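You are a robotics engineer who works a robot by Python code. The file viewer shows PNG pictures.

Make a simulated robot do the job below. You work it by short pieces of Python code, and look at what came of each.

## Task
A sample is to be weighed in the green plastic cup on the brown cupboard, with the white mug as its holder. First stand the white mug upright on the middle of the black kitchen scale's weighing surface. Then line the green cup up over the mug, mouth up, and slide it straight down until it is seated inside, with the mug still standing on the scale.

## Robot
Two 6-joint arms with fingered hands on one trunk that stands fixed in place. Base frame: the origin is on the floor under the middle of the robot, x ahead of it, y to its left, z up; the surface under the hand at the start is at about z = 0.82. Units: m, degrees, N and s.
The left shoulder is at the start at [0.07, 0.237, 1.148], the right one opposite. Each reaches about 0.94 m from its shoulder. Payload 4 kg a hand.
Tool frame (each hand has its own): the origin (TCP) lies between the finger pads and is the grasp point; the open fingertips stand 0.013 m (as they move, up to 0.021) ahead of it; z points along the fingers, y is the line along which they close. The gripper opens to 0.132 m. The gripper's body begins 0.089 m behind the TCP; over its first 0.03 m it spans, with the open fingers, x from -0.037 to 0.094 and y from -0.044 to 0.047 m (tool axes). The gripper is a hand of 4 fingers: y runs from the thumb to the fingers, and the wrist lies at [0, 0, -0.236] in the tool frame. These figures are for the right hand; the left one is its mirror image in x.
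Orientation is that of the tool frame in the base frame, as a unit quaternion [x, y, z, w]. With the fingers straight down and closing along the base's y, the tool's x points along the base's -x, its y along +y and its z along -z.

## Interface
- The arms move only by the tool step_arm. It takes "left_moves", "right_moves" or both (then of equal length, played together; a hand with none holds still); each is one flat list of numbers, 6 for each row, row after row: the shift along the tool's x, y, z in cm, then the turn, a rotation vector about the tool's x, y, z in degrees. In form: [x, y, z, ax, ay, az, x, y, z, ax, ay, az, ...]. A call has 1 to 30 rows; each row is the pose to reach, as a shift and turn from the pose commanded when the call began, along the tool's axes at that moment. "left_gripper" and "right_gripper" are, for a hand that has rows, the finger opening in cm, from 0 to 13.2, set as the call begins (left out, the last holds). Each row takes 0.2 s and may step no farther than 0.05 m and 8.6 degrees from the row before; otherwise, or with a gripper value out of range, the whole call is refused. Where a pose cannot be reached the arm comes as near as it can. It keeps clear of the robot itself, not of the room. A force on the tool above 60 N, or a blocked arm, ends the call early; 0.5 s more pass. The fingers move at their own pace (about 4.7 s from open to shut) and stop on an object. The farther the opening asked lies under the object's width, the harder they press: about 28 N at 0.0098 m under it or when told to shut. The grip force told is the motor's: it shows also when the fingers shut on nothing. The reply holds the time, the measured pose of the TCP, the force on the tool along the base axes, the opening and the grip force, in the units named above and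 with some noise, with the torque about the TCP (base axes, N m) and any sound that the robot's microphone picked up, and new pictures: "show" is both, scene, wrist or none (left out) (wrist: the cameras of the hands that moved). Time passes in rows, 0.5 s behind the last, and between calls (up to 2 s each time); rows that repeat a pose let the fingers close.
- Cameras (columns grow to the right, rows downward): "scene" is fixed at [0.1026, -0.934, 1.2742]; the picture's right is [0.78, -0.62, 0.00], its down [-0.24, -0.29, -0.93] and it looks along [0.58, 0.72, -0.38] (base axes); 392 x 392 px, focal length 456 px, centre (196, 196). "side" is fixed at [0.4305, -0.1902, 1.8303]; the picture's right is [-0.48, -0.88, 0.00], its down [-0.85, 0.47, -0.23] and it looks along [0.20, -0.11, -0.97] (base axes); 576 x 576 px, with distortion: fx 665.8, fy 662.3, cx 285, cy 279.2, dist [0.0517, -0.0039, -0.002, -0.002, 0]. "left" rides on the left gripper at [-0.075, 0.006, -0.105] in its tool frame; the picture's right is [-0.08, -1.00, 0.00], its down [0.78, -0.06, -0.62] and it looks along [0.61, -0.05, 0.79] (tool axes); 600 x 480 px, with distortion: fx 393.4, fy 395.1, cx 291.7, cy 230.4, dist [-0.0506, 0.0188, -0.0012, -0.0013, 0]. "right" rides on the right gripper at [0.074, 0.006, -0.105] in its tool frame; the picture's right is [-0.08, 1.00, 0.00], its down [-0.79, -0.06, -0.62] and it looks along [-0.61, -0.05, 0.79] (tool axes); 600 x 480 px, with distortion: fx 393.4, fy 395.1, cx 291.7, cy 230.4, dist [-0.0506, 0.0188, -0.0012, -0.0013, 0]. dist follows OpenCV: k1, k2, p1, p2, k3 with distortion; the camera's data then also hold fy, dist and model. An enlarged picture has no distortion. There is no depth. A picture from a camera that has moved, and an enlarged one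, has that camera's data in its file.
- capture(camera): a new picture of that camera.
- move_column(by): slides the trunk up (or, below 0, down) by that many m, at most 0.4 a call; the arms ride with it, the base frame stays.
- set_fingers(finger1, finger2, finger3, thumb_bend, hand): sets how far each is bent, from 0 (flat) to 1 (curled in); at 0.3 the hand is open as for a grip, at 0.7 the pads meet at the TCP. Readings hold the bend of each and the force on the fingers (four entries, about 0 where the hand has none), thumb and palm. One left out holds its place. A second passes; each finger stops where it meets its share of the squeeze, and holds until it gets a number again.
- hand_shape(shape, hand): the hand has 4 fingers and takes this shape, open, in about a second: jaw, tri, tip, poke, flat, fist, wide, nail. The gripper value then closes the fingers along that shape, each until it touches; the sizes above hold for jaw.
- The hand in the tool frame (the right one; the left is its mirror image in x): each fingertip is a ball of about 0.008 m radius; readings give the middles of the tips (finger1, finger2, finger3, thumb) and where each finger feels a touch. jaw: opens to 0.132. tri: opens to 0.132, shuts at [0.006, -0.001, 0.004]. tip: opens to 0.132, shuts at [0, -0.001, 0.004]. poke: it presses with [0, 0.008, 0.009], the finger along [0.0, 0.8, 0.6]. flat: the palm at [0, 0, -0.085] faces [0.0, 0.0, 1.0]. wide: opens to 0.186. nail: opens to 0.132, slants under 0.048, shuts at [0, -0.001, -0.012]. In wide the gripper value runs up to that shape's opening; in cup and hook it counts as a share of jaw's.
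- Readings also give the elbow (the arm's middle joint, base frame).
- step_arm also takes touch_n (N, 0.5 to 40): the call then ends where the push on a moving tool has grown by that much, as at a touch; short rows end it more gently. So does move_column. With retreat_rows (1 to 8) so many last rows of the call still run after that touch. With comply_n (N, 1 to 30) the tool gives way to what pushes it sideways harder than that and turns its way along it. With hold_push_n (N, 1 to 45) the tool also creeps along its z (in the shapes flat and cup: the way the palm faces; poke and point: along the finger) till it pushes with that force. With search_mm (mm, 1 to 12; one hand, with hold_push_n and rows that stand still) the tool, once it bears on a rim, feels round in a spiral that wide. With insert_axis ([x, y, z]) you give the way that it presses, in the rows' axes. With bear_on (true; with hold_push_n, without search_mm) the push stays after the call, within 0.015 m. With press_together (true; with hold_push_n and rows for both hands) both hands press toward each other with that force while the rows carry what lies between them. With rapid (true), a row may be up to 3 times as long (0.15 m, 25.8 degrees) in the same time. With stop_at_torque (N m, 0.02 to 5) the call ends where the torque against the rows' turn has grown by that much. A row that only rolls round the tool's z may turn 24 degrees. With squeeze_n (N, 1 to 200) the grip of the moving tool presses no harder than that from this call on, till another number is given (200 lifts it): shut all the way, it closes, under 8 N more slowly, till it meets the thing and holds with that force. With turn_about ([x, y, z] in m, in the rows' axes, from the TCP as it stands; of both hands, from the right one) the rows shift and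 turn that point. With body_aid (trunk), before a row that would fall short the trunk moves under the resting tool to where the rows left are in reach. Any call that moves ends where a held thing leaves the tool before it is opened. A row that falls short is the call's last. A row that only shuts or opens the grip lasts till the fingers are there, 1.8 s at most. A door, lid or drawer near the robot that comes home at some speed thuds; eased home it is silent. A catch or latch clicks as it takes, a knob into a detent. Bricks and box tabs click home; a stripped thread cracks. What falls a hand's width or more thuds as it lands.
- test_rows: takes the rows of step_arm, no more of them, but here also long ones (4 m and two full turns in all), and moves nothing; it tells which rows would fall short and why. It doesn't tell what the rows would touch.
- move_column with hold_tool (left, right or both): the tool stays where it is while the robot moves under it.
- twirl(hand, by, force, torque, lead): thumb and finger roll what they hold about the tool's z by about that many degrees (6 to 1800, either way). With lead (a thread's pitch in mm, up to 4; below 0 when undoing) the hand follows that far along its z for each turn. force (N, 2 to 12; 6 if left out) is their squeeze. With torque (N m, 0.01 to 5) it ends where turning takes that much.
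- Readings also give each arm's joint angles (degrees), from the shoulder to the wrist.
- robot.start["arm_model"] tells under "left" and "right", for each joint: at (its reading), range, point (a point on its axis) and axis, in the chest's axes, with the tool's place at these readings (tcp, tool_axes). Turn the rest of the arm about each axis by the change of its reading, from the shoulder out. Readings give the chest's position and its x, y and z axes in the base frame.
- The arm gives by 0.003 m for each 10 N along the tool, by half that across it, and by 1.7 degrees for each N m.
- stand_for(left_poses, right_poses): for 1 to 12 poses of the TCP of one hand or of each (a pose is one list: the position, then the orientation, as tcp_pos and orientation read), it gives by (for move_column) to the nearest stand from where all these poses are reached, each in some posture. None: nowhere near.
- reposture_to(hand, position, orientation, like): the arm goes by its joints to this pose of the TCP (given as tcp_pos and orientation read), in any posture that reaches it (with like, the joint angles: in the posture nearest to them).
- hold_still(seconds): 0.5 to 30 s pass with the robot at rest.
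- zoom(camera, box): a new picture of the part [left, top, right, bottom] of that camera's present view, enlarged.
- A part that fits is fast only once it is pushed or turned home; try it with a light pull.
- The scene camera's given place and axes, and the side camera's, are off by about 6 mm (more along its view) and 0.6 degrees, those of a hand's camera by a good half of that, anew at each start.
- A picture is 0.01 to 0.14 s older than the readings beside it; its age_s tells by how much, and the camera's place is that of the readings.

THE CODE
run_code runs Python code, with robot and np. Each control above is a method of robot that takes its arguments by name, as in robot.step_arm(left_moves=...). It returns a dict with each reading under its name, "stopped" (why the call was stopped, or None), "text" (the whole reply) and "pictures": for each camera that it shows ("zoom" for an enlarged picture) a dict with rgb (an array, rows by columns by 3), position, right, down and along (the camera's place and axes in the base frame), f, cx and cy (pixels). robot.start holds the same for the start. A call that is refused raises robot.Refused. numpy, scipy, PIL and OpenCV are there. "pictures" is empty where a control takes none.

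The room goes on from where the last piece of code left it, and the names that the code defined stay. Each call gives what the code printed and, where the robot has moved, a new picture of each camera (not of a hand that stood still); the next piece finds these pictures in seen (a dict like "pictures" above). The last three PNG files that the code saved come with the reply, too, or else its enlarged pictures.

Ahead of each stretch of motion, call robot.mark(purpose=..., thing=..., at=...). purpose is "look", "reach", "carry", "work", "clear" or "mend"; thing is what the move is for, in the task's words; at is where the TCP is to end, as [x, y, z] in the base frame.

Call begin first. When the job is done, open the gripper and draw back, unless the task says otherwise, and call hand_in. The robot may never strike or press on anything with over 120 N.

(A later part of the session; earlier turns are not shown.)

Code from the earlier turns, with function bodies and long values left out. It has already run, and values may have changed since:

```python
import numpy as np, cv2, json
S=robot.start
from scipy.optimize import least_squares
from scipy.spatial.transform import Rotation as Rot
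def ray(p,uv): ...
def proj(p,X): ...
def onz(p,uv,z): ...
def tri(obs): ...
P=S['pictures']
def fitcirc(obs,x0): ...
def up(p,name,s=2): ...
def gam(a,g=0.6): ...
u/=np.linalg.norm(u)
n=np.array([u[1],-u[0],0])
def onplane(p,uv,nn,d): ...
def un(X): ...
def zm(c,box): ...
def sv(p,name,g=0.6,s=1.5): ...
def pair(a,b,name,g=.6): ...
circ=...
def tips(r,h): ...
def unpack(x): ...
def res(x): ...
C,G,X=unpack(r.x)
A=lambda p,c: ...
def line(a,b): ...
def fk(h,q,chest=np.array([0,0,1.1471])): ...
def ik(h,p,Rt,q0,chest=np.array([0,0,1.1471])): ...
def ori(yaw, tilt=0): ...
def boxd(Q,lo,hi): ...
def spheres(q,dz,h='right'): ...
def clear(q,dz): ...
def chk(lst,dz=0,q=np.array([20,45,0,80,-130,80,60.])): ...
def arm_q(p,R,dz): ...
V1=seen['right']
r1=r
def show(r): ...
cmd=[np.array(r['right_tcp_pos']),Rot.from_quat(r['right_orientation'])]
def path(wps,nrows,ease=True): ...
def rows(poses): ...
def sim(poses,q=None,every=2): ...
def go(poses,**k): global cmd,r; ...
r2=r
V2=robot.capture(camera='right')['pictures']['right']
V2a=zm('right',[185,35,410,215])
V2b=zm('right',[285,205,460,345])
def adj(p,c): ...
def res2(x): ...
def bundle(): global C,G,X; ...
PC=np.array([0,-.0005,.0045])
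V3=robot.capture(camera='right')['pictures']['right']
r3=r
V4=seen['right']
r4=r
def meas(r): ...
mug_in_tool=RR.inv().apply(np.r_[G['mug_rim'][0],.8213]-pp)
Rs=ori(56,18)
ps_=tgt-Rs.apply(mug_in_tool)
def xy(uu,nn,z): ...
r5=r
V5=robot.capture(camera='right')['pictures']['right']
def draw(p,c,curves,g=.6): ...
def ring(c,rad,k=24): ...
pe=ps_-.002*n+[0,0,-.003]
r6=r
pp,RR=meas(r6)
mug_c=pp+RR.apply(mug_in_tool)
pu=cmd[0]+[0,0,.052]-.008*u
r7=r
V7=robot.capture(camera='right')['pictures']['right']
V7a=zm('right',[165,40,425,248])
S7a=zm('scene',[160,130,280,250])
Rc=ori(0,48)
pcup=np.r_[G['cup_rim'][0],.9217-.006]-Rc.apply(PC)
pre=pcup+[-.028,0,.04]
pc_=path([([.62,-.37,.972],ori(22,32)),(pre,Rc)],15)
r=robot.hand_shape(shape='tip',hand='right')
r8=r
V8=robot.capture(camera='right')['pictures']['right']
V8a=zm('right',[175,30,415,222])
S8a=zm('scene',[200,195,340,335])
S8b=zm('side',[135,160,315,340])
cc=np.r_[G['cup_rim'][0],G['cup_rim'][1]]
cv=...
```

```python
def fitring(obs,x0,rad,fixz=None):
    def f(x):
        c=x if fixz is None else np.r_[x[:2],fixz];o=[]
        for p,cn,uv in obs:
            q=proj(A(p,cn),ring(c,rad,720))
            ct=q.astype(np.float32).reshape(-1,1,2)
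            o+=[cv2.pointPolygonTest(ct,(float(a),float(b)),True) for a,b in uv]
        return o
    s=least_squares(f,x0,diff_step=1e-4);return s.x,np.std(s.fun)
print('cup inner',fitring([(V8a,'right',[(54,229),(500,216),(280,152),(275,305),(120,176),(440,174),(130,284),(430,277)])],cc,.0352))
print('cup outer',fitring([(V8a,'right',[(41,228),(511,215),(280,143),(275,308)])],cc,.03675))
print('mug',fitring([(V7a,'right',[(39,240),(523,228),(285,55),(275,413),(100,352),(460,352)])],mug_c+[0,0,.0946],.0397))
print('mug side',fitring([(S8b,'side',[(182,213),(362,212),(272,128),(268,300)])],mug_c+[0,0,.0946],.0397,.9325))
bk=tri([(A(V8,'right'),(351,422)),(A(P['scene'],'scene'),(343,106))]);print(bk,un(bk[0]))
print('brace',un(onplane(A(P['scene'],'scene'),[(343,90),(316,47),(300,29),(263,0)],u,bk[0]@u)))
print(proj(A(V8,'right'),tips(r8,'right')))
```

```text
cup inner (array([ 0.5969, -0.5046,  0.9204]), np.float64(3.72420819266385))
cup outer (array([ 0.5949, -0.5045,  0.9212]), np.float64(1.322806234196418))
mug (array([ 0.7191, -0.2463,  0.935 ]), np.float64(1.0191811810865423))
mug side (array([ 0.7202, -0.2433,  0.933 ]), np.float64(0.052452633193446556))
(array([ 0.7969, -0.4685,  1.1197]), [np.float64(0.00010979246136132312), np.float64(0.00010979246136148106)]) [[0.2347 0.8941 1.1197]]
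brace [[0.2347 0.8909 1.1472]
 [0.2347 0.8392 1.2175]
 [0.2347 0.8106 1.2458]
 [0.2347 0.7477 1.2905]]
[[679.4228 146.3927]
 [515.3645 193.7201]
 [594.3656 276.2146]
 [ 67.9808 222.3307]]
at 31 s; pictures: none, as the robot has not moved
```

```python
def intool(p,rr):
    pp,RR=meas(rr);q=dict(p);q['position']=RR.inv().apply(p['position']-pp)
    for k in('right','down','along'):q[k]=RR.inv().apply(p[k])
    return q
caps=[robot.capture(camera='right') for _ in range(5)]
for c in caps:
    t=intool(c['pictures']['right'],c) if 'right_tcp_pos' in c else None
    print(c.get('time_s'),c.get('right_tcp_pos'),c['pictures']['right']['position'],None if t is None else (t['position'],t['along']))
t=intool(P['right'],S);print(t['position'],t['along'])
print(V8['position'],V8a['position'])
print('mug V2',fitring([(V2a,'right',circ['mug_rim'][-1][2])],np.r_[G['mug_rim'][0],.916],.0397))
print('cup V2',fitring([(V2b,'right',[(31,215),(438,190),(250,102),(230,303),(100,281),(370,266)])],cc,.03675))
Ta=zm('right',[0,160,160,288]);Tb=zm('right',[440,130,600,258])
def ball(p,c,rad=.008):
    a=A(p,'right');d=c-a['position'];d/=np.linalg.norm(d);e1=np.cross(d,[0,0,1]);e1/=np.linalg.norm(e1);e2=np.cross(d,e1);t=np.linspace(0,2*np.pi,30)[:,None]
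    return np.vstack([c,c+rad*(np.cos(t)*e1+np.sin(t)*e2)])
tp=tips(r8,'right')
pair(draw(Ta,'right',[(ball(Ta,tp[3]),(255,0,0))],.6),draw(Tb,'right',[(ball(Tb,tp[1]),(255,0,0))],.6),'a.png',1)
```

```text
None None [ 0.4409 -0.4989  0.9728] None
None None [ 0.4409 -0.4989  0.9728] None
None None [ 0.4409 -0.4989  0.9728] None
None None [ 0.4409 -0.4989  0.9728] None
None None [ 0.4409 -0.4989  0.9728] None
[ 0.0748  0.0047 -0.1042] [-0.6151 -0.0491  0.7868]
[ 0.4409 -0.4989  0.9728] [ 0.4409 -0.4989  0.9728]
mug V2 (array([ 0.5276, -0.5852,  0.9157]), np.float64(2.2115475404263294))
cup V2 (array([ 0.596 , -0.5058,  0.9232]), np.float64(2.505832902015747))
at 31 s; pictures: a.png
```

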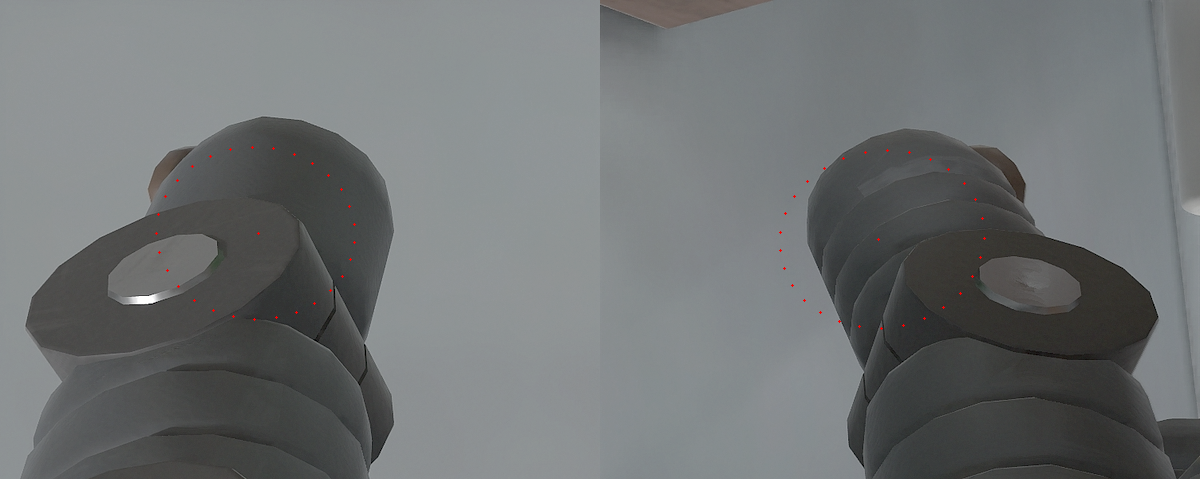

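```python
TT=[intool(a,b) for a,b in((P['right'],S),(V1,r1),(V2,r2),(V3,r3),(V4,r4),(V5,r5),(V7,r7),(V8,r8))]
for t in TT:print(t['position'],t['along'],t['right'])
CT={k:np.mean([t[k] for t in TT],0) for k in('position','right','down','along')}
def repose(p,pp,RR):
    q=dict(p);q['position']=pp+RR.apply(CT['position'])
    for k in('right','down','along'):q[k]=RR.apply(CT[k])
    return q
p8,R8=meas(r8)
W=repose(V8a,p8,R8)
print('cup outer',fitring([(W,'right',[(41,228),(511,215),(280,143),(275,308)])],cc,.03675))
print('cup inner',fitring([(W,'right',[(54,229),(500,216),(280,152),(275,305),(120,176),(440,174),(130,284),(430,277)])],cc,.035))
print('mug7',fitring([(repose(V7a,*meas(r7)),'right',[(39,240),(523,228),(285,55),(275,413),(100,352),(460,352)])],mug_c+[0,0,.0946],.0397))
m4=fitring([(repose(V4,*meas(r4)),'right',[(152,250),(432,240),(290,178),(290,320)])],np.r_[G['mug_rim'][0],.916],.0397)[0];print('mug4',m4)
t4=tips(r4,'right');s=least_squares(lambda x:np.linalg.norm(t4[:,:2]-x[:2],axis=1)-x[2],[.527,-.585,.046]);print('from fingers',s.x,s.fun)
Ta2,Tb2=repose(Ta,p8,R8),repose(Tb,p8,R8)
pair(draw(Ta2,'right',[(ball(Ta2,tp[3]),(255,0,0))],.6),draw(Tb2,'right',[(ball(Tb2,tp[1]),(255,0,0))],.6),'a.png',1)
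```

```text
[ 0.0748  0.0047 -0.1042] [-0.6151 -0.0491  0.7868] [-0.0793  0.9968  0.0003]
[ 0.075   0.0061 -0.1041] [-0.6152 -0.0461  0.7871] [-0.0765  0.997  -0.0013]
[ 0.073   0.0051 -0.1042] [-0.6144 -0.0475  0.7876] [-0.0773  0.997  -0.0003]
[ 0.0742  0.0076 -0.1043] [-0.6143 -0.0476  0.7876] [-0.0788  0.9969 -0.0011]
[ 0.0743  0.0081 -0.1041] [-0.6158 -0.0512  0.7862] [-0.0807  0.9968  0.0017]
[ 0.0738  0.0068 -0.1047] [-0.6157 -0.0485  0.7865] [-0.0762  0.9971  0.0019]
[ 0.0747  0.0068 -0.1046] [-0.6156 -0.0469  0.7868] [-0.0776  0.997  -0.0014]
[ 0.075   0.0066 -0.1042] [-0.6136 -0.0472  0.7881] [-0.0768  0.997  -0.0001]
cup outer (array([ 0.5952, -0.5047,  0.922 ]), np.float64(1.5399883893752497))
cup inner (array([ 0.5963, -0.5048,  0.9216]), np.float64(3.7801728056689243))
mug7 (array([ 0.7197, -0.2463,  0.9347]), np.float64(0.9795773900101498))
mug4 [ 0.5258 -0.5868  0.9165]
from fingers [ 0.5306 -0.5862  0.0457] [-0.0001  0.0001 -0.0001  0.    ]
at 31 s; pictures: a.png
```

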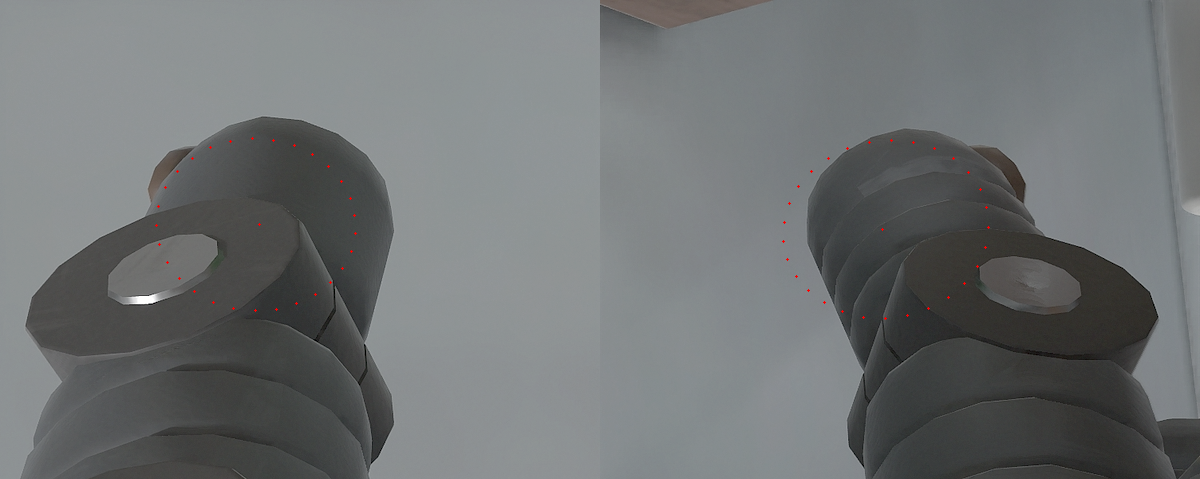

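```python
C['right']=C['right']+np.array([-.002,.0004,.003,0,0,0])
off=(meas(r8)[0]-cmd[0]);print(off)
pcup=np.array([.5985,-.5065,.9178])-Rc.apply(PC)
robot.mark(purpose='reach',thing='green plastic cup',at=pcup.tolist())
go(path([(pcup-off,Rc)],6),right_gripper=9.0);r9=r
V9=robot.capture(camera='right')['pictures']['right'];V9a=zm('right',[110,90,480,386]);S9=zm('scene',[220,205,320,305])
W=repose(V9a,*meas(r9));tp=tips(r9,'right');print(tp)
pair(draw(W,'right',[(ball(W,tp[3]),(255,0,0)),(ball(W,tp[1]),(255,0,0)),(ring([.5985,-.5065,.9225],.03675),(255,255,0))],.7),draw(S9,'scene',[]),'a.png',1)
```

```text
[ 0.0012 -0.0012  0.0007]
stopped None
time_s: 32.8
left_tcp_pos: [0.6882, -0.0404, 1.3053]
right_tcp_pos: [0.5951, -0.5055, 0.9209]
right_orientation: [-0.003, 0.913, 0.003, 0.408]
right_wrist_force: [0.0, -0.3, 0.7]
right_wrist_torque: [-0.02, -0.03, 0.02]
right_grip_width: 0.0903
right_gripper_force: 0.0
right_shape: tip
right_bend: [0.01, 0.43, 0.0, 0.43]
right_finger forces: [0.1, 0.0, 0.0, 0.0, 0.0, 0.0]
right_fingertips: [[0.0231, 0.103, -0.0119], [-0.0001, 0.0537, 0.0048], [-0.0225, 0.1028, -0.0123], [0.0007, -0.0551, 0.0047]]
right_joint angles: [-5.8, 49.4, 0.0, 95.8, -135.2, 40.0, 95.9]
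right_elbow: [0.076, -0.5076, 1.1112]
right joints allow a turn about the tool's z of: [70.0, -260.0]
trunk travel left (down, up): [-0.828, 0.112]
chest position: [-0.0007, -0.0003, 1.3449]
err [ 0.0012 -0.0007  0.0008] [ 0.1742 -0.1577  0.4539]
[[ 0.57   -0.4027  0.9119]
 [ 0.5983 -0.4518  0.9179]
 [ 0.6001 -0.4027  0.9462]
 [ 0.5986 -0.5606  0.9171]]
at 33 s; pictures: scene, right, side, a.png
```

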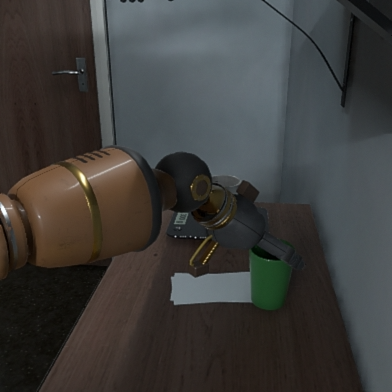

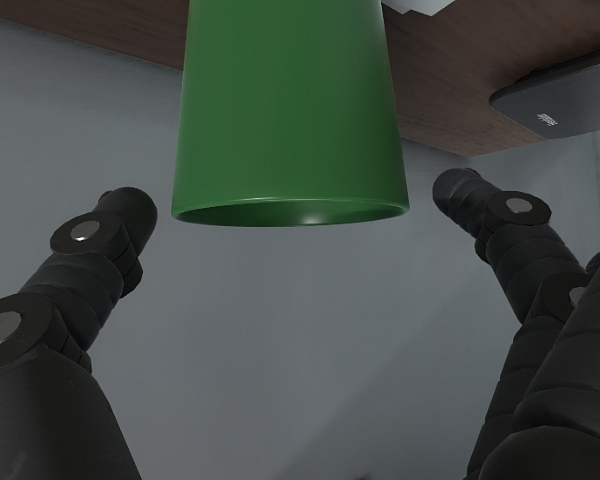

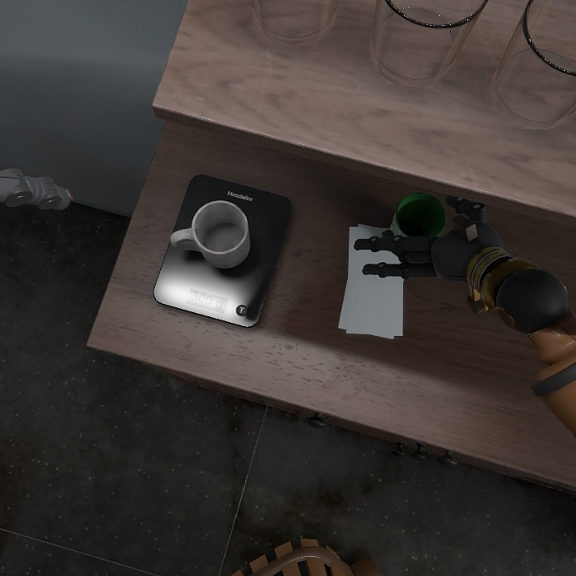

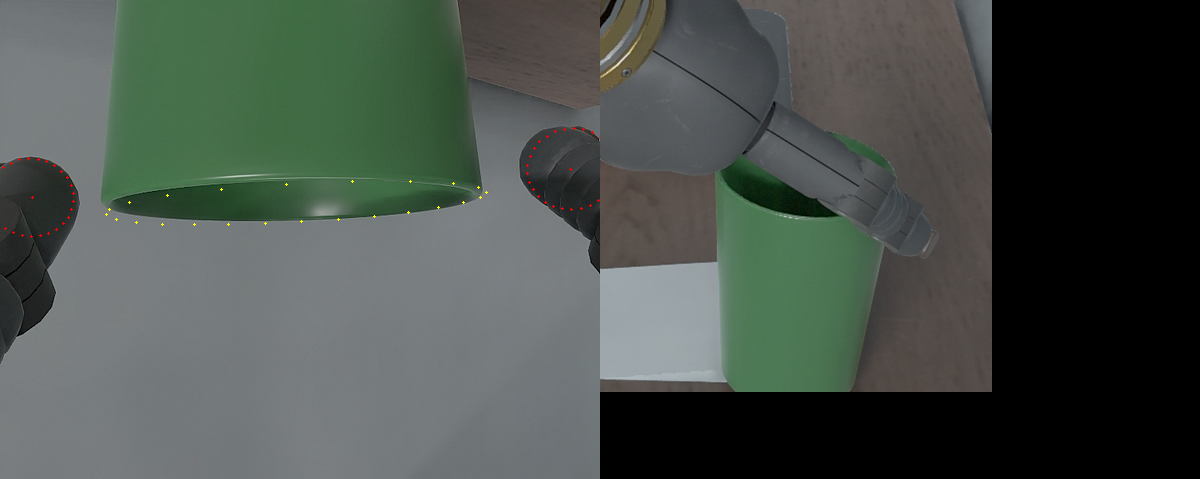

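```python
pg_=cmd[0]+[0,-.0005,-.0023]
go([(pg_,Rc)]*3,right_gripper=0,squeeze_n=6);r10=r
V10=robot.capture(camera='right')['pictures']['right'];V10a=zm('right',[110,90,480,386]);S10=zm('scene',[220,215,320,315]);D10=zm('side',[370,175,466,271])
W=repose(V10a,*meas(r));tp=tips(r,'right');print(tp)
pair(draw(W,'right',[(ball(W,tp[3]),(255,0,0)),(ball(W,tp[1]),(255,0,0))],.7),draw(D10,'side',[(tp,(255,0,0))]),'a.png',1)
```

```text
stopped None
time_s: 34.0
left_tcp_pos: [0.6882, -0.0404, 1.3052]
right_tcp_pos: [0.5961, -0.5048, 0.9181]
right_orientation: [-0.004, 0.913, 0.004, 0.408]
right_wrist_force: [-0.2, 0.4, 0.6]
right_mean force: [-0.01, 0.07, 0.1]
right_wrist_torque: [-0.02, -0.02, 0.01]
right_grip_width: 0.0702
right_gripper_force: 5.8
right_shape: tip
right_bend: [0.01, 0.5, 0.0, 0.47]
right_finger forces: [0.0, 0.9, 0.0, 0.0, 0.6, 0.0]
right_fingertips: [[0.0231, 0.103, -0.0119], [0.0003, 0.0398, 0.0063], [-0.0225, 0.1028, -0.0123], [0.0001, -0.0476, 0.0037]]
right_touch: [-, [-0.0004, 0.0331, 0.0048], -, [-0.0019, -0.038, 0.004]]
right_joint angles: [-5.7, 49.2, 0.0, 95.3, -135.0, 39.7, 95.4]
right_elbow: [0.0764, -0.5088, 1.1104]
right joints allow a turn about the tool's z of: [70.0, -260.0]
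trunk travel left (down, up): [-0.828, 0.112]
chest position: [-0.0003, -0.0002, 1.3447]
err [0.0022 0.0005 0.0003] [ 0.2323 -0.1577  0.6052]
[[ 0.5707 -0.402   0.9092]
 [ 0.6002 -0.4649  0.9138]
 [ 0.6009 -0.402   0.9435]
 [ 0.5993 -0.5524  0.9154]]
at 34 s; pictures: scene, right, side, a.png
```

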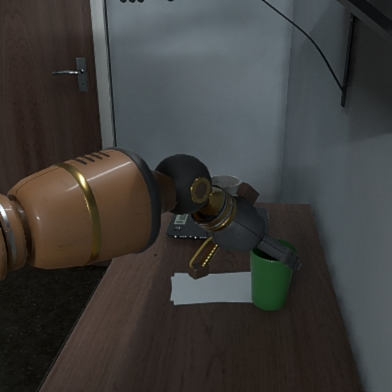

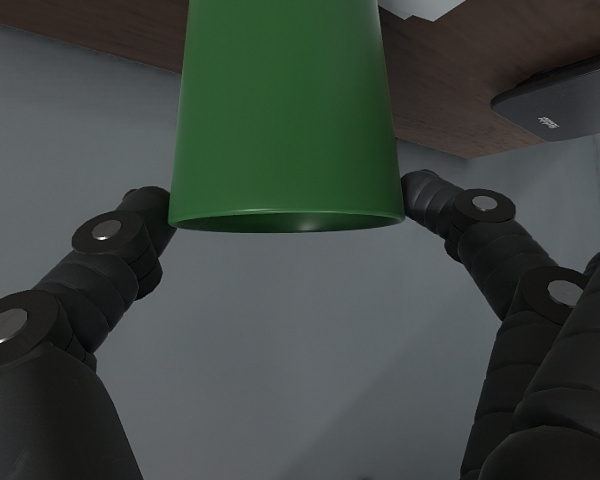

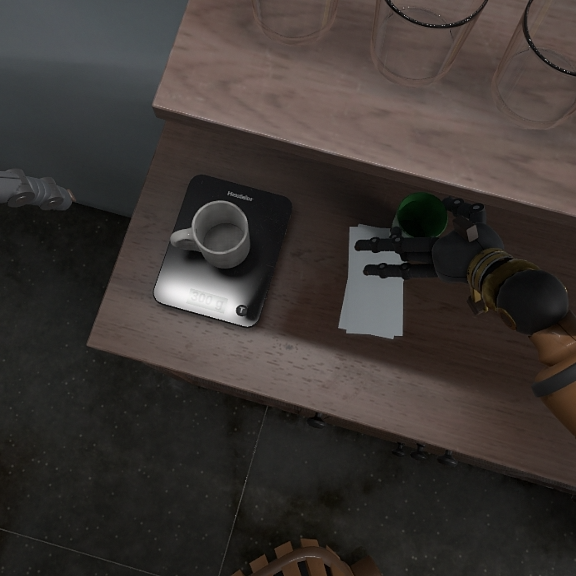

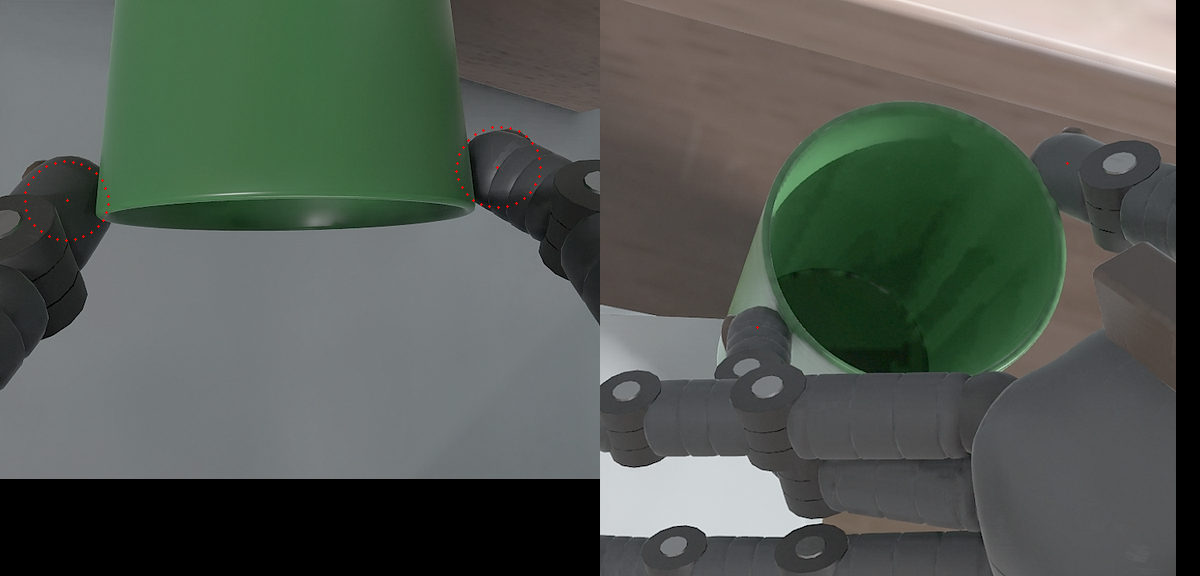

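```python
r=robot.hold_still(seconds=0.5);show(r);r10=r
ft=np.array(r['right_fingertips']);pin=(ft[1]+ft[3])/2;print(pin)
Ri=ori(19,48)
MUG=np.array([.7215,-.2440,.9335])
pov=MUG+[0,0,.094+.014]-Ri.apply(pin);print(pov)
wp=[(cmd[0]+[0,0,.03],Rc),([.612,-.46,1.005],ori(3,48)),([.665,-.345,1.047],ori(13,48)),(pov,Ri)]
pd_=path(wp,20);sim(pd_)
print(robot.test_rows(right_moves=rows(pd_+[(pov-[0,0,.105],Ri)]))['text'])
```

```text
stopped None
time_s: 34.5
left_tcp_pos: [0.6883, -0.0404, 1.3051]
right_tcp_pos: [0.5959, -0.505, 0.9179]
right_orientation: [-0.004, 0.913, 0.003, 0.408]
right_wrist_force: [-0.3, -0.3, 0.0]
right_mean force: [0.09, -0.04, 0.28]
right_wrist_torque: [0.0, 0.0, -0.01]
right_grip_width: 0.0675
right_gripper_force: 6.1
right_shape: tip
right_bend: [0.08, 0.52, 0.09, 0.48]
right_finger forces: [0.0, 5.1, 0.1, 0.0, 5.0, 0.1]
right_fingertips: [[0.0231, 0.0954, -0.0059], [0.0002, 0.0391, 0.0049], [-0.023, 0.0955, -0.006], [-0.0006, -0.0462, 0.0036]]
right_touch: [-, [0.0007, 0.0333, 0.0037], -, [-0.0008, -0.0389, 0.0041]]
right_joint angles: [-5.7, 49.2, 0.0, 95.3, -135.0, 39.7, 95.4]
right_elbow: [0.0764, -0.5088, 1.1104]
trunk travel left (down, up): [-0.828, 0.112]
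chest position: [-0.0003, -0.0002, 1.3447]
[-0.0002 -0.0035  0.0043]
[ 0.7172 -0.2417  1.0442]
[ 0.5939 -0.5053  0.9272] [  -6.   51.   -0.   97. -136.   41.   98.] 0.0 {'shelf': 0.169, 'cupb': 0.072, 'wall': 0.055, 'left': 0.315}
[ 0.5941 -0.505   0.9525] [  -7.   54.    0.  100. -135.   42.  102.] 0.0 {'shelf': 0.145, 'cupb': 0.097, 'wall': 0.055, 'left': 0.315}
[ 0.6009 -0.4875  0.9826] [  -5.   56.   -0.  103. -134.   46.  103.] 0.0 {'shelf': 0.118, 'cupb': 0.127, 'wall': 0.061, 'left': 0.315}
[ 0.6142 -0.4549  1.0083] [   0.   52.    0.  106. -136.   53.  102.] 0.0 {'shelf': 0.094, 'cupb': 0.153, 'wall': 0.073, 'left': 0.315}
[ 0.6302 -0.4187  1.0282] [   6.   45.    0.  108. -137.   61.   97.] 0.0 {'shelf': 0.074, 'cupb': 0.173, 'wall': 0.085, 'left': 0.307}
[ 0.6494 -0.3776  1.0429] [  12.   37.   -0.  107. -140.   68.   91.] 0.0 {'shelf': 0.06, 'cupb': 0.187, 'wall': 0.098, 'left': 0.265}
[ 0.6688 -0.3372  1.047 ] [  17.   29.   -0.  106. -144.   73.   86.] 0.0 {'shelf': 0.057, 'cupb': 0.176, 'wall': 0.111, 'left': 0.233}
[ 0.6869 -0.3007  1.0468] [  20.   21.   -0.  104. -149.   76.   81.] 0.0 {'shelf': 0.059, 'cupb': 0.168, 'wall': 0.123, 'left': 0.21}
[ 0.7023 -0.2704  1.0459] [  23.   15.    0.  101. -152.   77.   78.] 0.0 {'shelf': 0.061, 'cupb': 0.168, 'wall': 0.132, 'left': 0.191}
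[ 0.7135 -0.2488  1.0447] [  25.   12.    0.   99. -155.   77.   76.] 0.0 {'shelf': 0.064, 'cupb': 0.171, 'wall': 0.139, 'left': 0.175}
[ 0.7172 -0.2417  1.0442] [  25.   11.    0.   98. -156.   77.   75.] 0.0 {'shelf': 0.065, 'cupb': 0.172, 'wall': 0.141, 'left': 0.17}
every row is in reach
right fingertips at the last pose, as now bent (base frame): [[0.667, -0.158, 0.926], [0.708, -0.203, 0.936], [0.696, -0.148, 0.961], [0.735, -0.283, 0.937]]
at 35 s; pictures: scene, side
```

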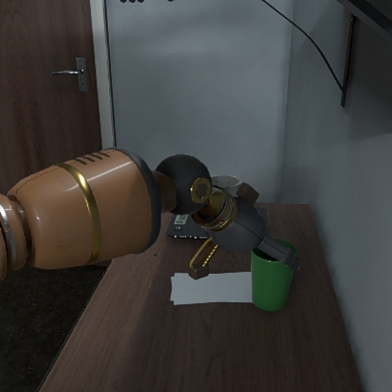

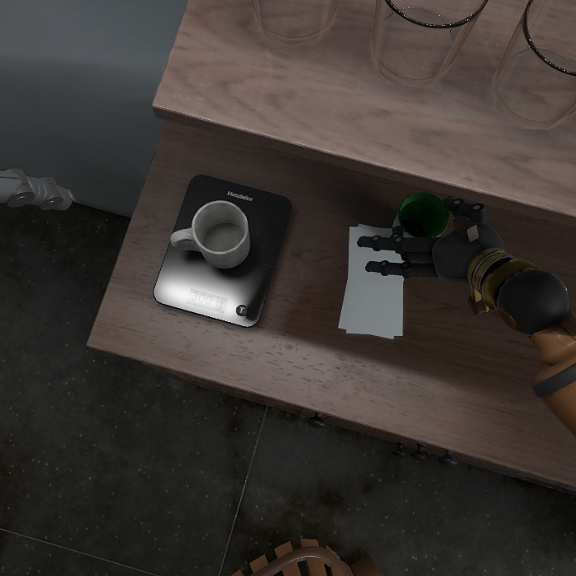

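```python
V10=robot.capture(camera='right')['pictures']['right']
robot.mark(purpose='carry',thing='green plastic cup',at=pov.tolist())
go(pd_);r11=r
V11=robot.capture(camera='right')['pictures']['right']
S11=zm('scene',[165,115,285,235]);D11=zm('side',[160,175,280,295])
pp,RR=meas(r);ft=np.array(r['right_fingertips']);pin=(ft[1]+ft[3])/2;pw=pp+RR.apply(pin);print('pinch',pw)
cv=[(ring(pw+[0,0,.0065],.03675),(255,0,0)),(ring(pw-[0,0,.092],.0303),(255,0,0)),(ring(MUG,.0397),(0,0,255))]
pair(draw(S11,'scene',cv,.7),draw(D11,'side',cv,.7),'a.png',1)
pair(V10,V11,'b.png')
```

```text
stopped None
time_s: 39.1
left_tcp_pos: [0.6893, -0.0405, 1.3037]
right_tcp_pos: [0.7169, -0.2398, 1.0442]
right_orientation: [-0.153, 0.9, 0.067, 0.402]
right_wrist_force: [0.1, 0.3, -1.2]
right_wrist_torque: [0.01, -0.02, 0.0]
right_grip_width: 0.079
right_gripper_force: 5.9
right_shape: tip
right_bend: [0.26, 0.51, 0.26, 0.43]
right_finger forces: [0.0, 5.2, 0.1, 0.0, 5.2, 0.0]
right_fingertips: [[0.0225, 0.0777, 0.0029], [0.0002, 0.0391, 0.0049], [-0.0227, 0.0783, 0.003], [-0.0006, -0.0462, 0.0036]]
right_touch: [-, [-0.0005, 0.0333, 0.0048], -, [-0.0019, -0.0388, 0.0039]]
right_joint angles: [25.3, 10.5, 0.0, 98.4, -155.4, 77.1, 75.0]
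right_elbow: [0.2497, -0.3036, 1.0409]
right joints allow a turn about the tool's z of: [90.0, -240.0]
trunk travel left (down, up): [-0.828, 0.112]
chest position: [0.0005, -0.0008, 1.3457]
err [-0.0003  0.0019  0.    ] [-0.0933 -0.153   0.2345]
pinch [ 0.7212 -0.2421  1.0415]
at 39 s; pictures: scene, right, side, a.png, b.png
```

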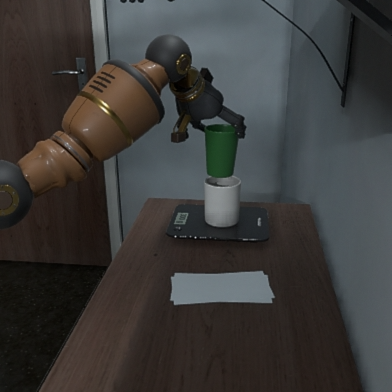

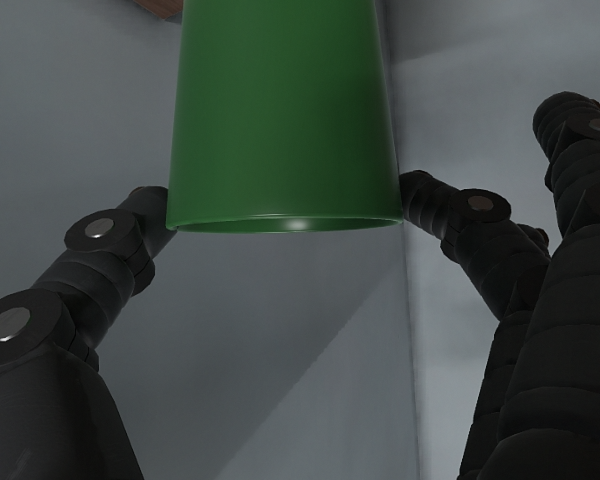

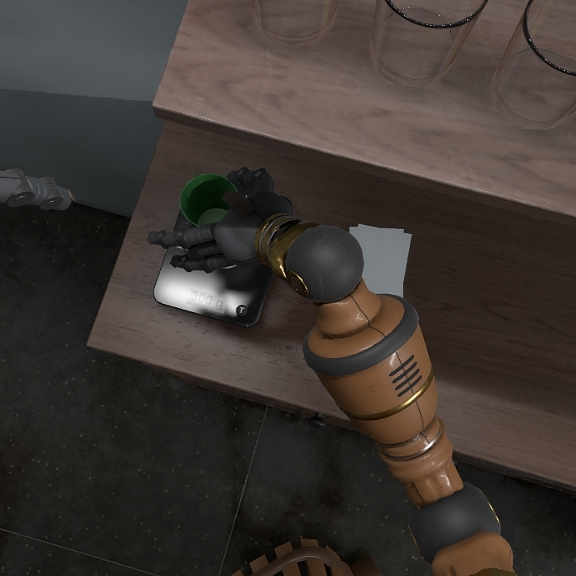

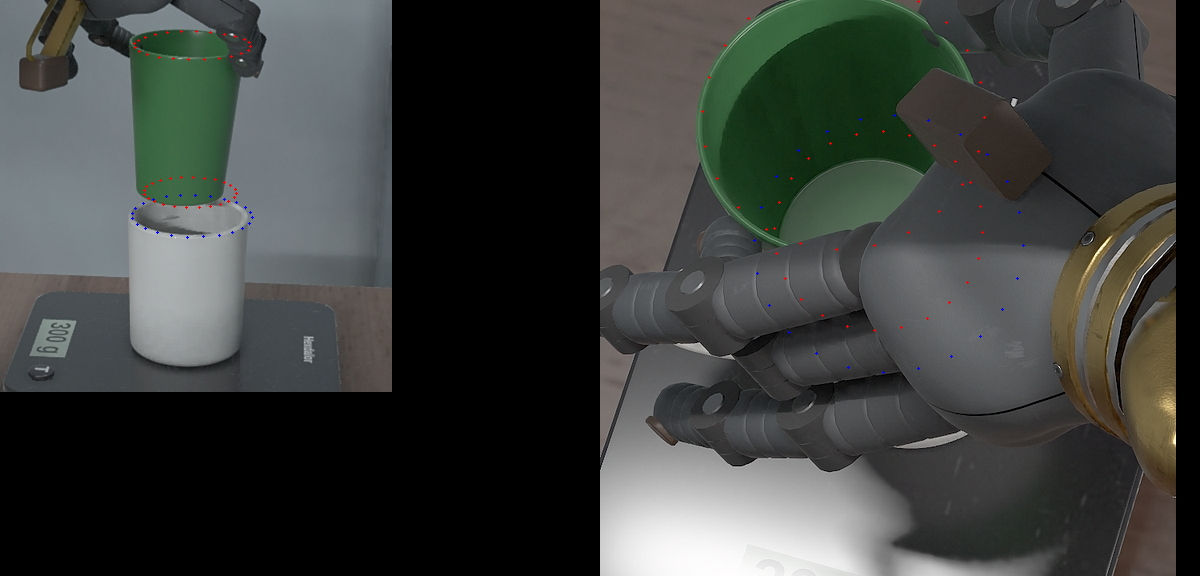

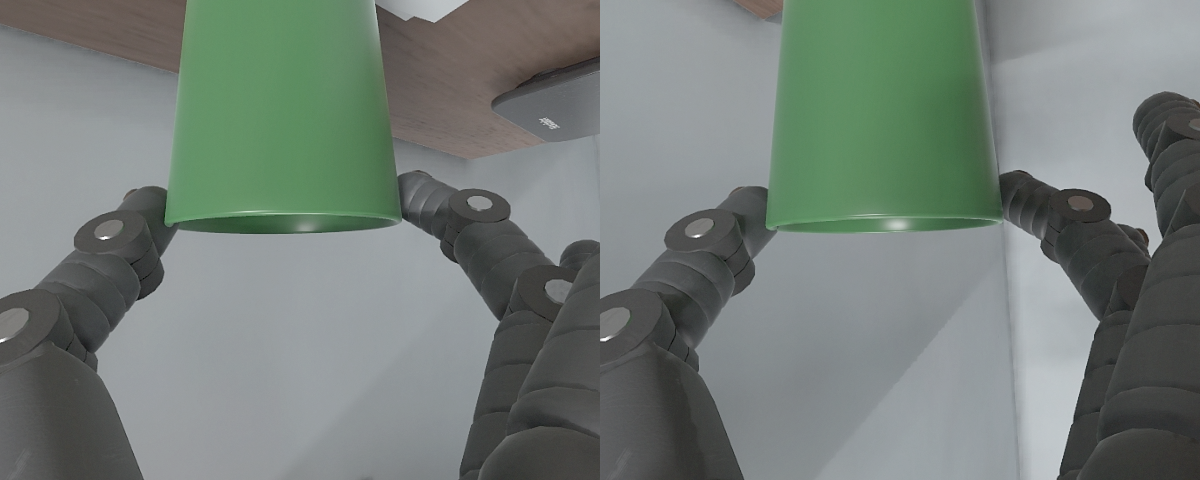

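```python
S11=zm('scene',[188,120,258,190]);S11b=zm('scene',[188,160,258,230]);D11=zm('side',[165,165,261,261]);V11a=zm('right',[130,0,440,248])
def grid(p,g=.7,s=1.5):
    a=gam(p['rgb'],g);a=cv2.resize(a,None,fx=s,fy=s,interpolation=cv2.INTER_CUBIC);return {'rgb':a}
pair(grid(S11),grid(S11b),'a.png',1);pair(D11,V11a,'b.png',.7)
```

```text
at 39 s; pictures: a.png, b.png
```

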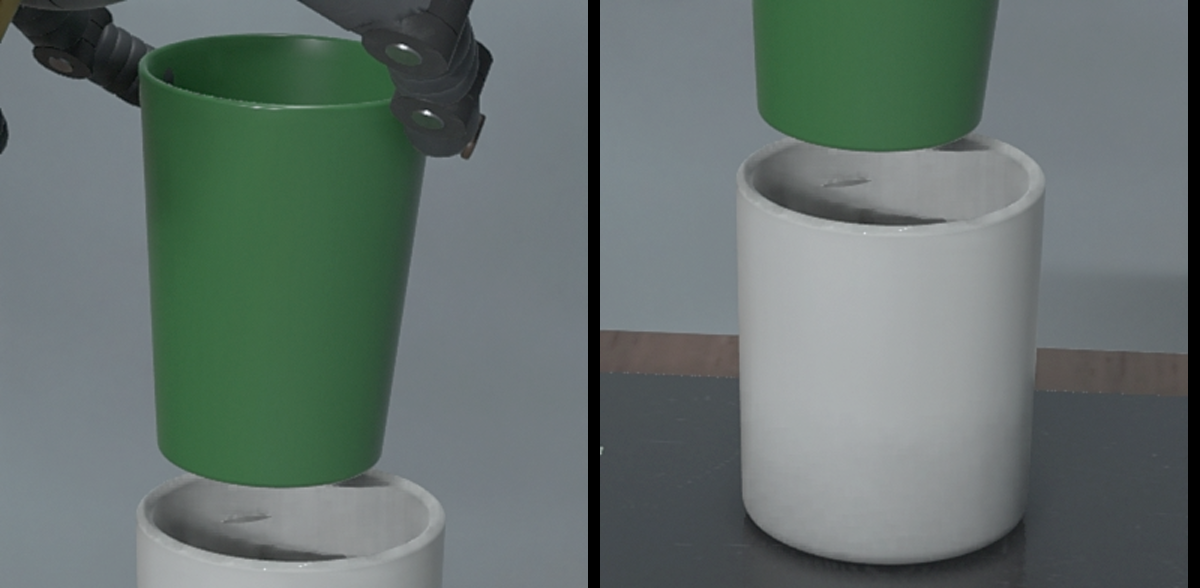

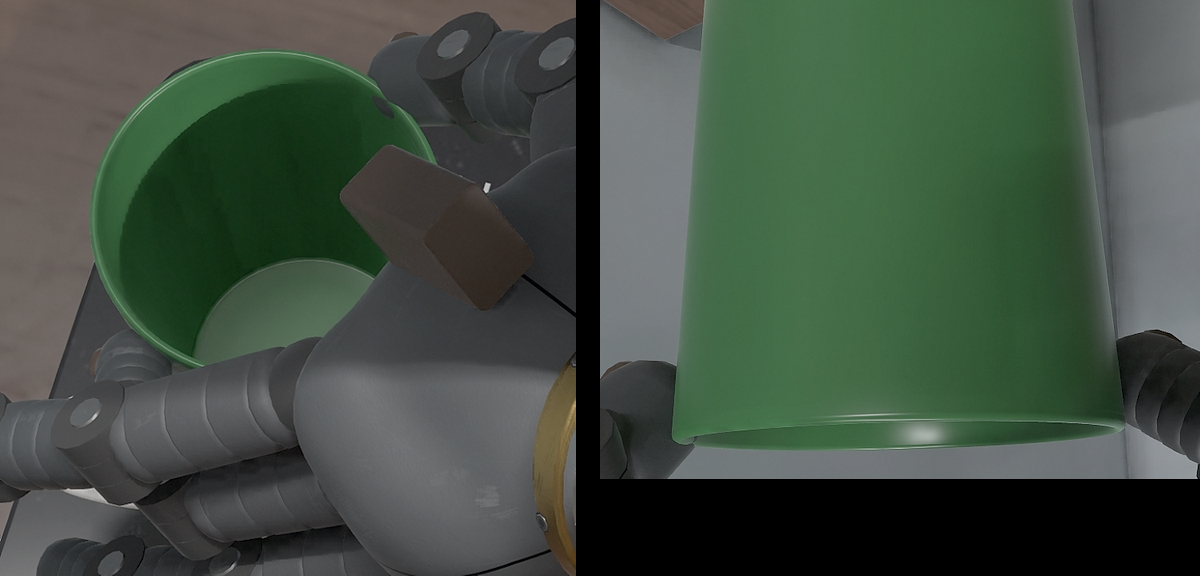

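```python
def pd(p,cn,Xs,uv):
    q=cv2.convexHull(proj(A(p,cn),Xs).astype(np.float32));return [cv2.pointPolygonTest(q,(float(a),float(b)),True) for a,b in uv]
def cupr(x,d,rad):
    R=Rot.from_rotvec([x[3],x[4],0]);return x[:3]+R.apply(ring([0,0,-d],rad,360))
s15=lambda l:np.array(l)/1.5
mg=fitring([(S8b,'side',[(182,213),(362,212),(272,128),(268,300)]),(S11b,'scene',s15([(137,180),(446,187),(295,236),(400,142),(170,146)]))],MUG,.0397);print('mug',mg)
Wc=repose(V11a,*meas(r11))
def f(x,hand=0,fix=1):
    body=np.vstack([cupr(x,.001,.03675),cupr(x,.097,x[5])]);o=[]
    if fix:
        o+=pd(S11,'scene',cupr(x,0,.03675),s15([(139,68),(280,33),(280,111),(180,43),(180,94)]))
        o+=pd(S11,'scene',body,s15([(143,150),(151,300),(158,445),(424,170),(403,310),(382,455),(275,487)]))
        o+=pd(D11,'side',cupr(x,0,.03675),[(91,215),(270,51),(140,104),(130,326),(190,367),(360,76),(435,160)])
        o+=pd(D11,'side',cupr(x,.096,x[5]-.0022),[(195,350),(215,303),(255,270),(310,259),(370,275)])
    if hand:
        o+=pd(Wc,'right',body,[(104,2),(90,200),(77,370),(473,2),(498,200),(516,335)])
        o+=pd(Wc,'right',cupr(x,0,.0358),[(300,419),(300,450),(170,425),(450,419),(170,449),(450,441)])
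        if not fix:o.append((x[5]-.029)*1e4)
    return o
for h,fx in((0,1),(1,0)):
    x0=np.r_[pw+[0,0,.0065],.01,.01,.029]
    s=least_squares(lambda d:f(x0+(d-1)*[1,1,1,10,10,1],h,fx),np.ones(6),diff_step=1e-4);x=x0+(s.x-1)*[1,1,1,10,10,1]
    print(x[:3],np.degrees(x[3:5]),x[5],np.std(s.fun),'bottom',cupr(x,.1,0)[0])
    if fx:xf=x
    else:xh=x
```

```text
mug (array([ 0.72  , -0.2431,  0.9326]), np.float64(0.44508035480232677))
[ 0.7192 -0.2397  1.0481] [1.2657 1.1729] 0.028901726996523023 1.041203549459388 bottom [ 0.7171 -0.2375  0.9482]
[ 0.7212 -0.242   1.0483] [1.029  0.9516] 0.029015771753040907 0.3969903620630243 bottom [ 0.7195 -0.2402  0.9484]
at 39 s; pictures: none, as the robot has not moved
```

```python
dR=Rot.from_rotvec([-1.15,-1.05,0],degrees=True)
Rj=dR*cmd[1];pj=cmd[0]+cmd[1].apply(pin)-Rj.apply(pin)+[.0007,-.003,0]
robot.mark(purpose='carry',thing='green plastic cup',at=(pj-[0,0,.102]).tolist())
ps=[(pj-[0,0,.002],Rj)]+[(pj-[0,0,d],Rj) for d in np.arange(.007,.0621,.005)]
go(ps,touch_n=2.5);r12=r
S12=zm('scene',[183,145,263,225]);D12=zm('side',[165,180,261,276]);E12=zm('scene',[160,200,220,240])
pp,RR=meas(r);pw2=pp+RR.apply(pin);print('pinch',pw2,pw2-pw)
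cv=[(ring(np.r_[mg[0][:2],xf[2]+pw2[2]-pw[2]],.03675),(255,0,0)),(ring(mg[0],.0397),(0,0,255))]
pair(grid(draw(S12,'scene',cv,1)),draw(D12,'side',cv,.7),'a.png',1)
```

```text
stopped None
time_s: 42.3
left_tcp_pos: [0.6889, -0.0403, 1.3038]
right_tcp_pos: [0.7185, -0.2436, 0.9825]
right_orientation: [-0.157, 0.897, 0.058, 0.41]
right_wrist_force: [-0.4, 0.0, 0.0]
right_wrist_torque: [0.01, 0.0, 0.0]
right_grip_width: 0.079
right_gripper_force: 6.3
right_shape: tip
right_bend: [0.26, 0.51, 0.26, 0.43]
right_finger forces: [0.1, 5.2, 0.0, 0.1, 5.3, 0.0]
right_fingertips: [[0.0225, 0.0777, 0.0029], [0.0002, 0.0391, 0.0049], [-0.0227, 0.0783, 0.003], [-0.0006, -0.0462, 0.0036]]
right_touch: [-, [-0.0001, 0.0333, 0.0039], -, [-0.001, -0.039, 0.004]]
right_joint angles: [20.7, 9.7, 0.0, 93.7, -155.8, 67.5, 71.1]
right_elbow: [0.2245, -0.2976, 1.0269]
right joints allow a turn about the tool's z of: [100.0, -240.0]
trunk travel left (down, up): [-0.828, 0.112]
chest position: [0.0015, 0.0001, 1.344]
err [0.0006 0.0011 0.0004] [ 0.1032 -0.2505  0.2274]
pinch [ 0.7228 -0.2459  0.9799] [ 0.0017 -0.0038 -0.0616]
at 42 s; pictures: scene, right, side, a.png
```

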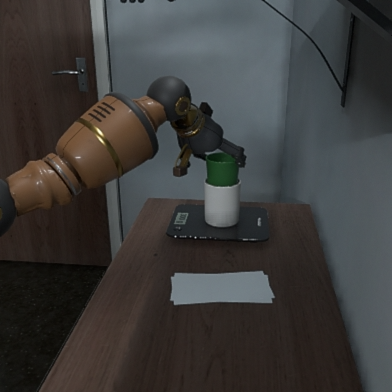

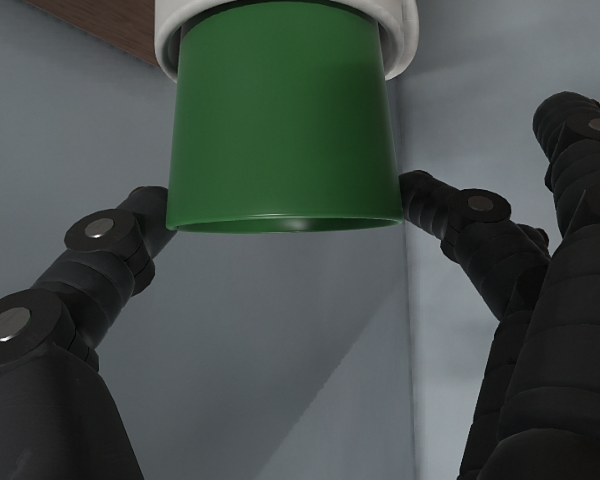

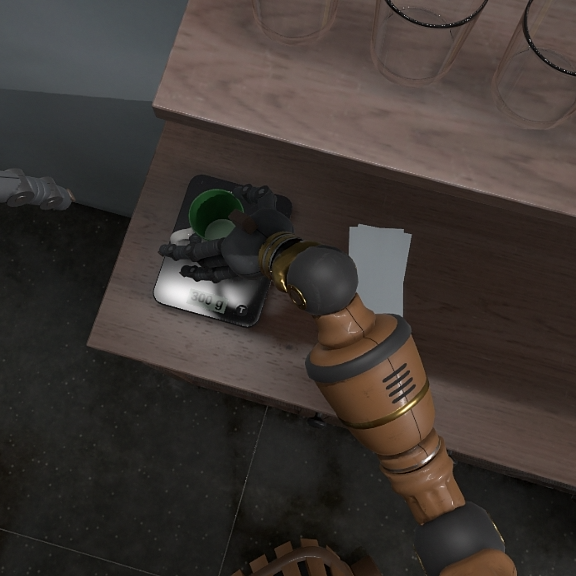

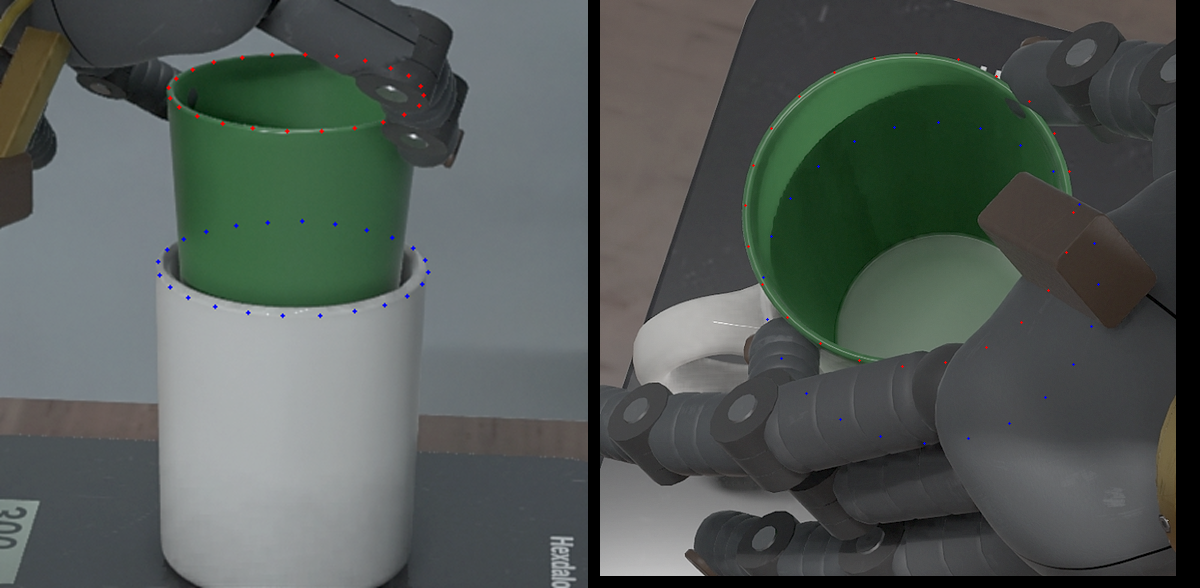

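```python
b0=cmd[0].copy()+[0,.0004,0]
ds=list(np.arange(.005,.0351,.005))+list(np.arange(.0365,.0481,.0015))
go([(b0-[0,0,d],Rj) for d in ds],touch_n=2.5);r13=r
S13=zm('scene',[183,155,263,235]);D13=zm('side',[165,185,265,325]);V13=zm('right',[110,90,480,386])
pp,RR=meas(r);pw3=pp+RR.apply(pin);print('pinch',pw3,pw3-pw)
pair(grid(S13),grid(D13,s=1),'a.png',1);sv(V13,'b.png',.7,2)
```

```text
stopped stopped in row 10 (right hand): the force on the tool changed by as much as was asked; the commanded pose now lies on the row's line, as far along as the tool got
time_s: 44.9
left_tcp_pos: [0.6883, -0.0396, 1.3046]
right_tcp_pos: [0.7178, -0.2449, 0.9454]
right_orientation: [-0.157, 0.896, 0.059, 0.41]
right_wrist_force: [0.0, -0.2, 0.4]
right_wrist_torque: [-0.03, -0.02, 0.02]
right_grip_width: 0.0791
right_gripper_force: 5.8
right_shape: tip
right_bend: [0.26, 0.51, 0.26, 0.43]
right_finger forces: [0.1, 5.1, 0.0, 0.0, 5.4, 0.0]
right_fingertips: [[0.0225, 0.0777, 0.0029], [0.0002, 0.0391, 0.0049], [-0.0227, 0.0783, 0.003], [-0.0006, -0.0462, 0.0036]]
right_touch: [-, [-0.0003, 0.0327, 0.0039], -, [-0.0004, -0.0394, 0.0044]]
right_joint angles: [19.0, 9.2, 0.0, 89.8, -155.4, 62.2, 68.7]
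right_elbow: [0.2157, -0.2961, 1.0202]
right joints allow a turn about the tool's z of: [100.0, -240.0]
trunk travel left (down, up): [-0.827, 0.113]
chest position: [0.0014, -0.0, 1.344]
stopped in row 10 (right hand): the force on the tool changed by as much as was asked; the commanded pose now lies on the row's line, as far along as the tool got
err [-0.0001 -0.0006  0.0103] [ 0.2127 -0.2796  0.2922]
pinch [ 0.7221 -0.2472  0.9428] [ 0.001  -0.0051 -0.0987]
at 45 s; pictures: scene, right, side, a.png, b.png
```

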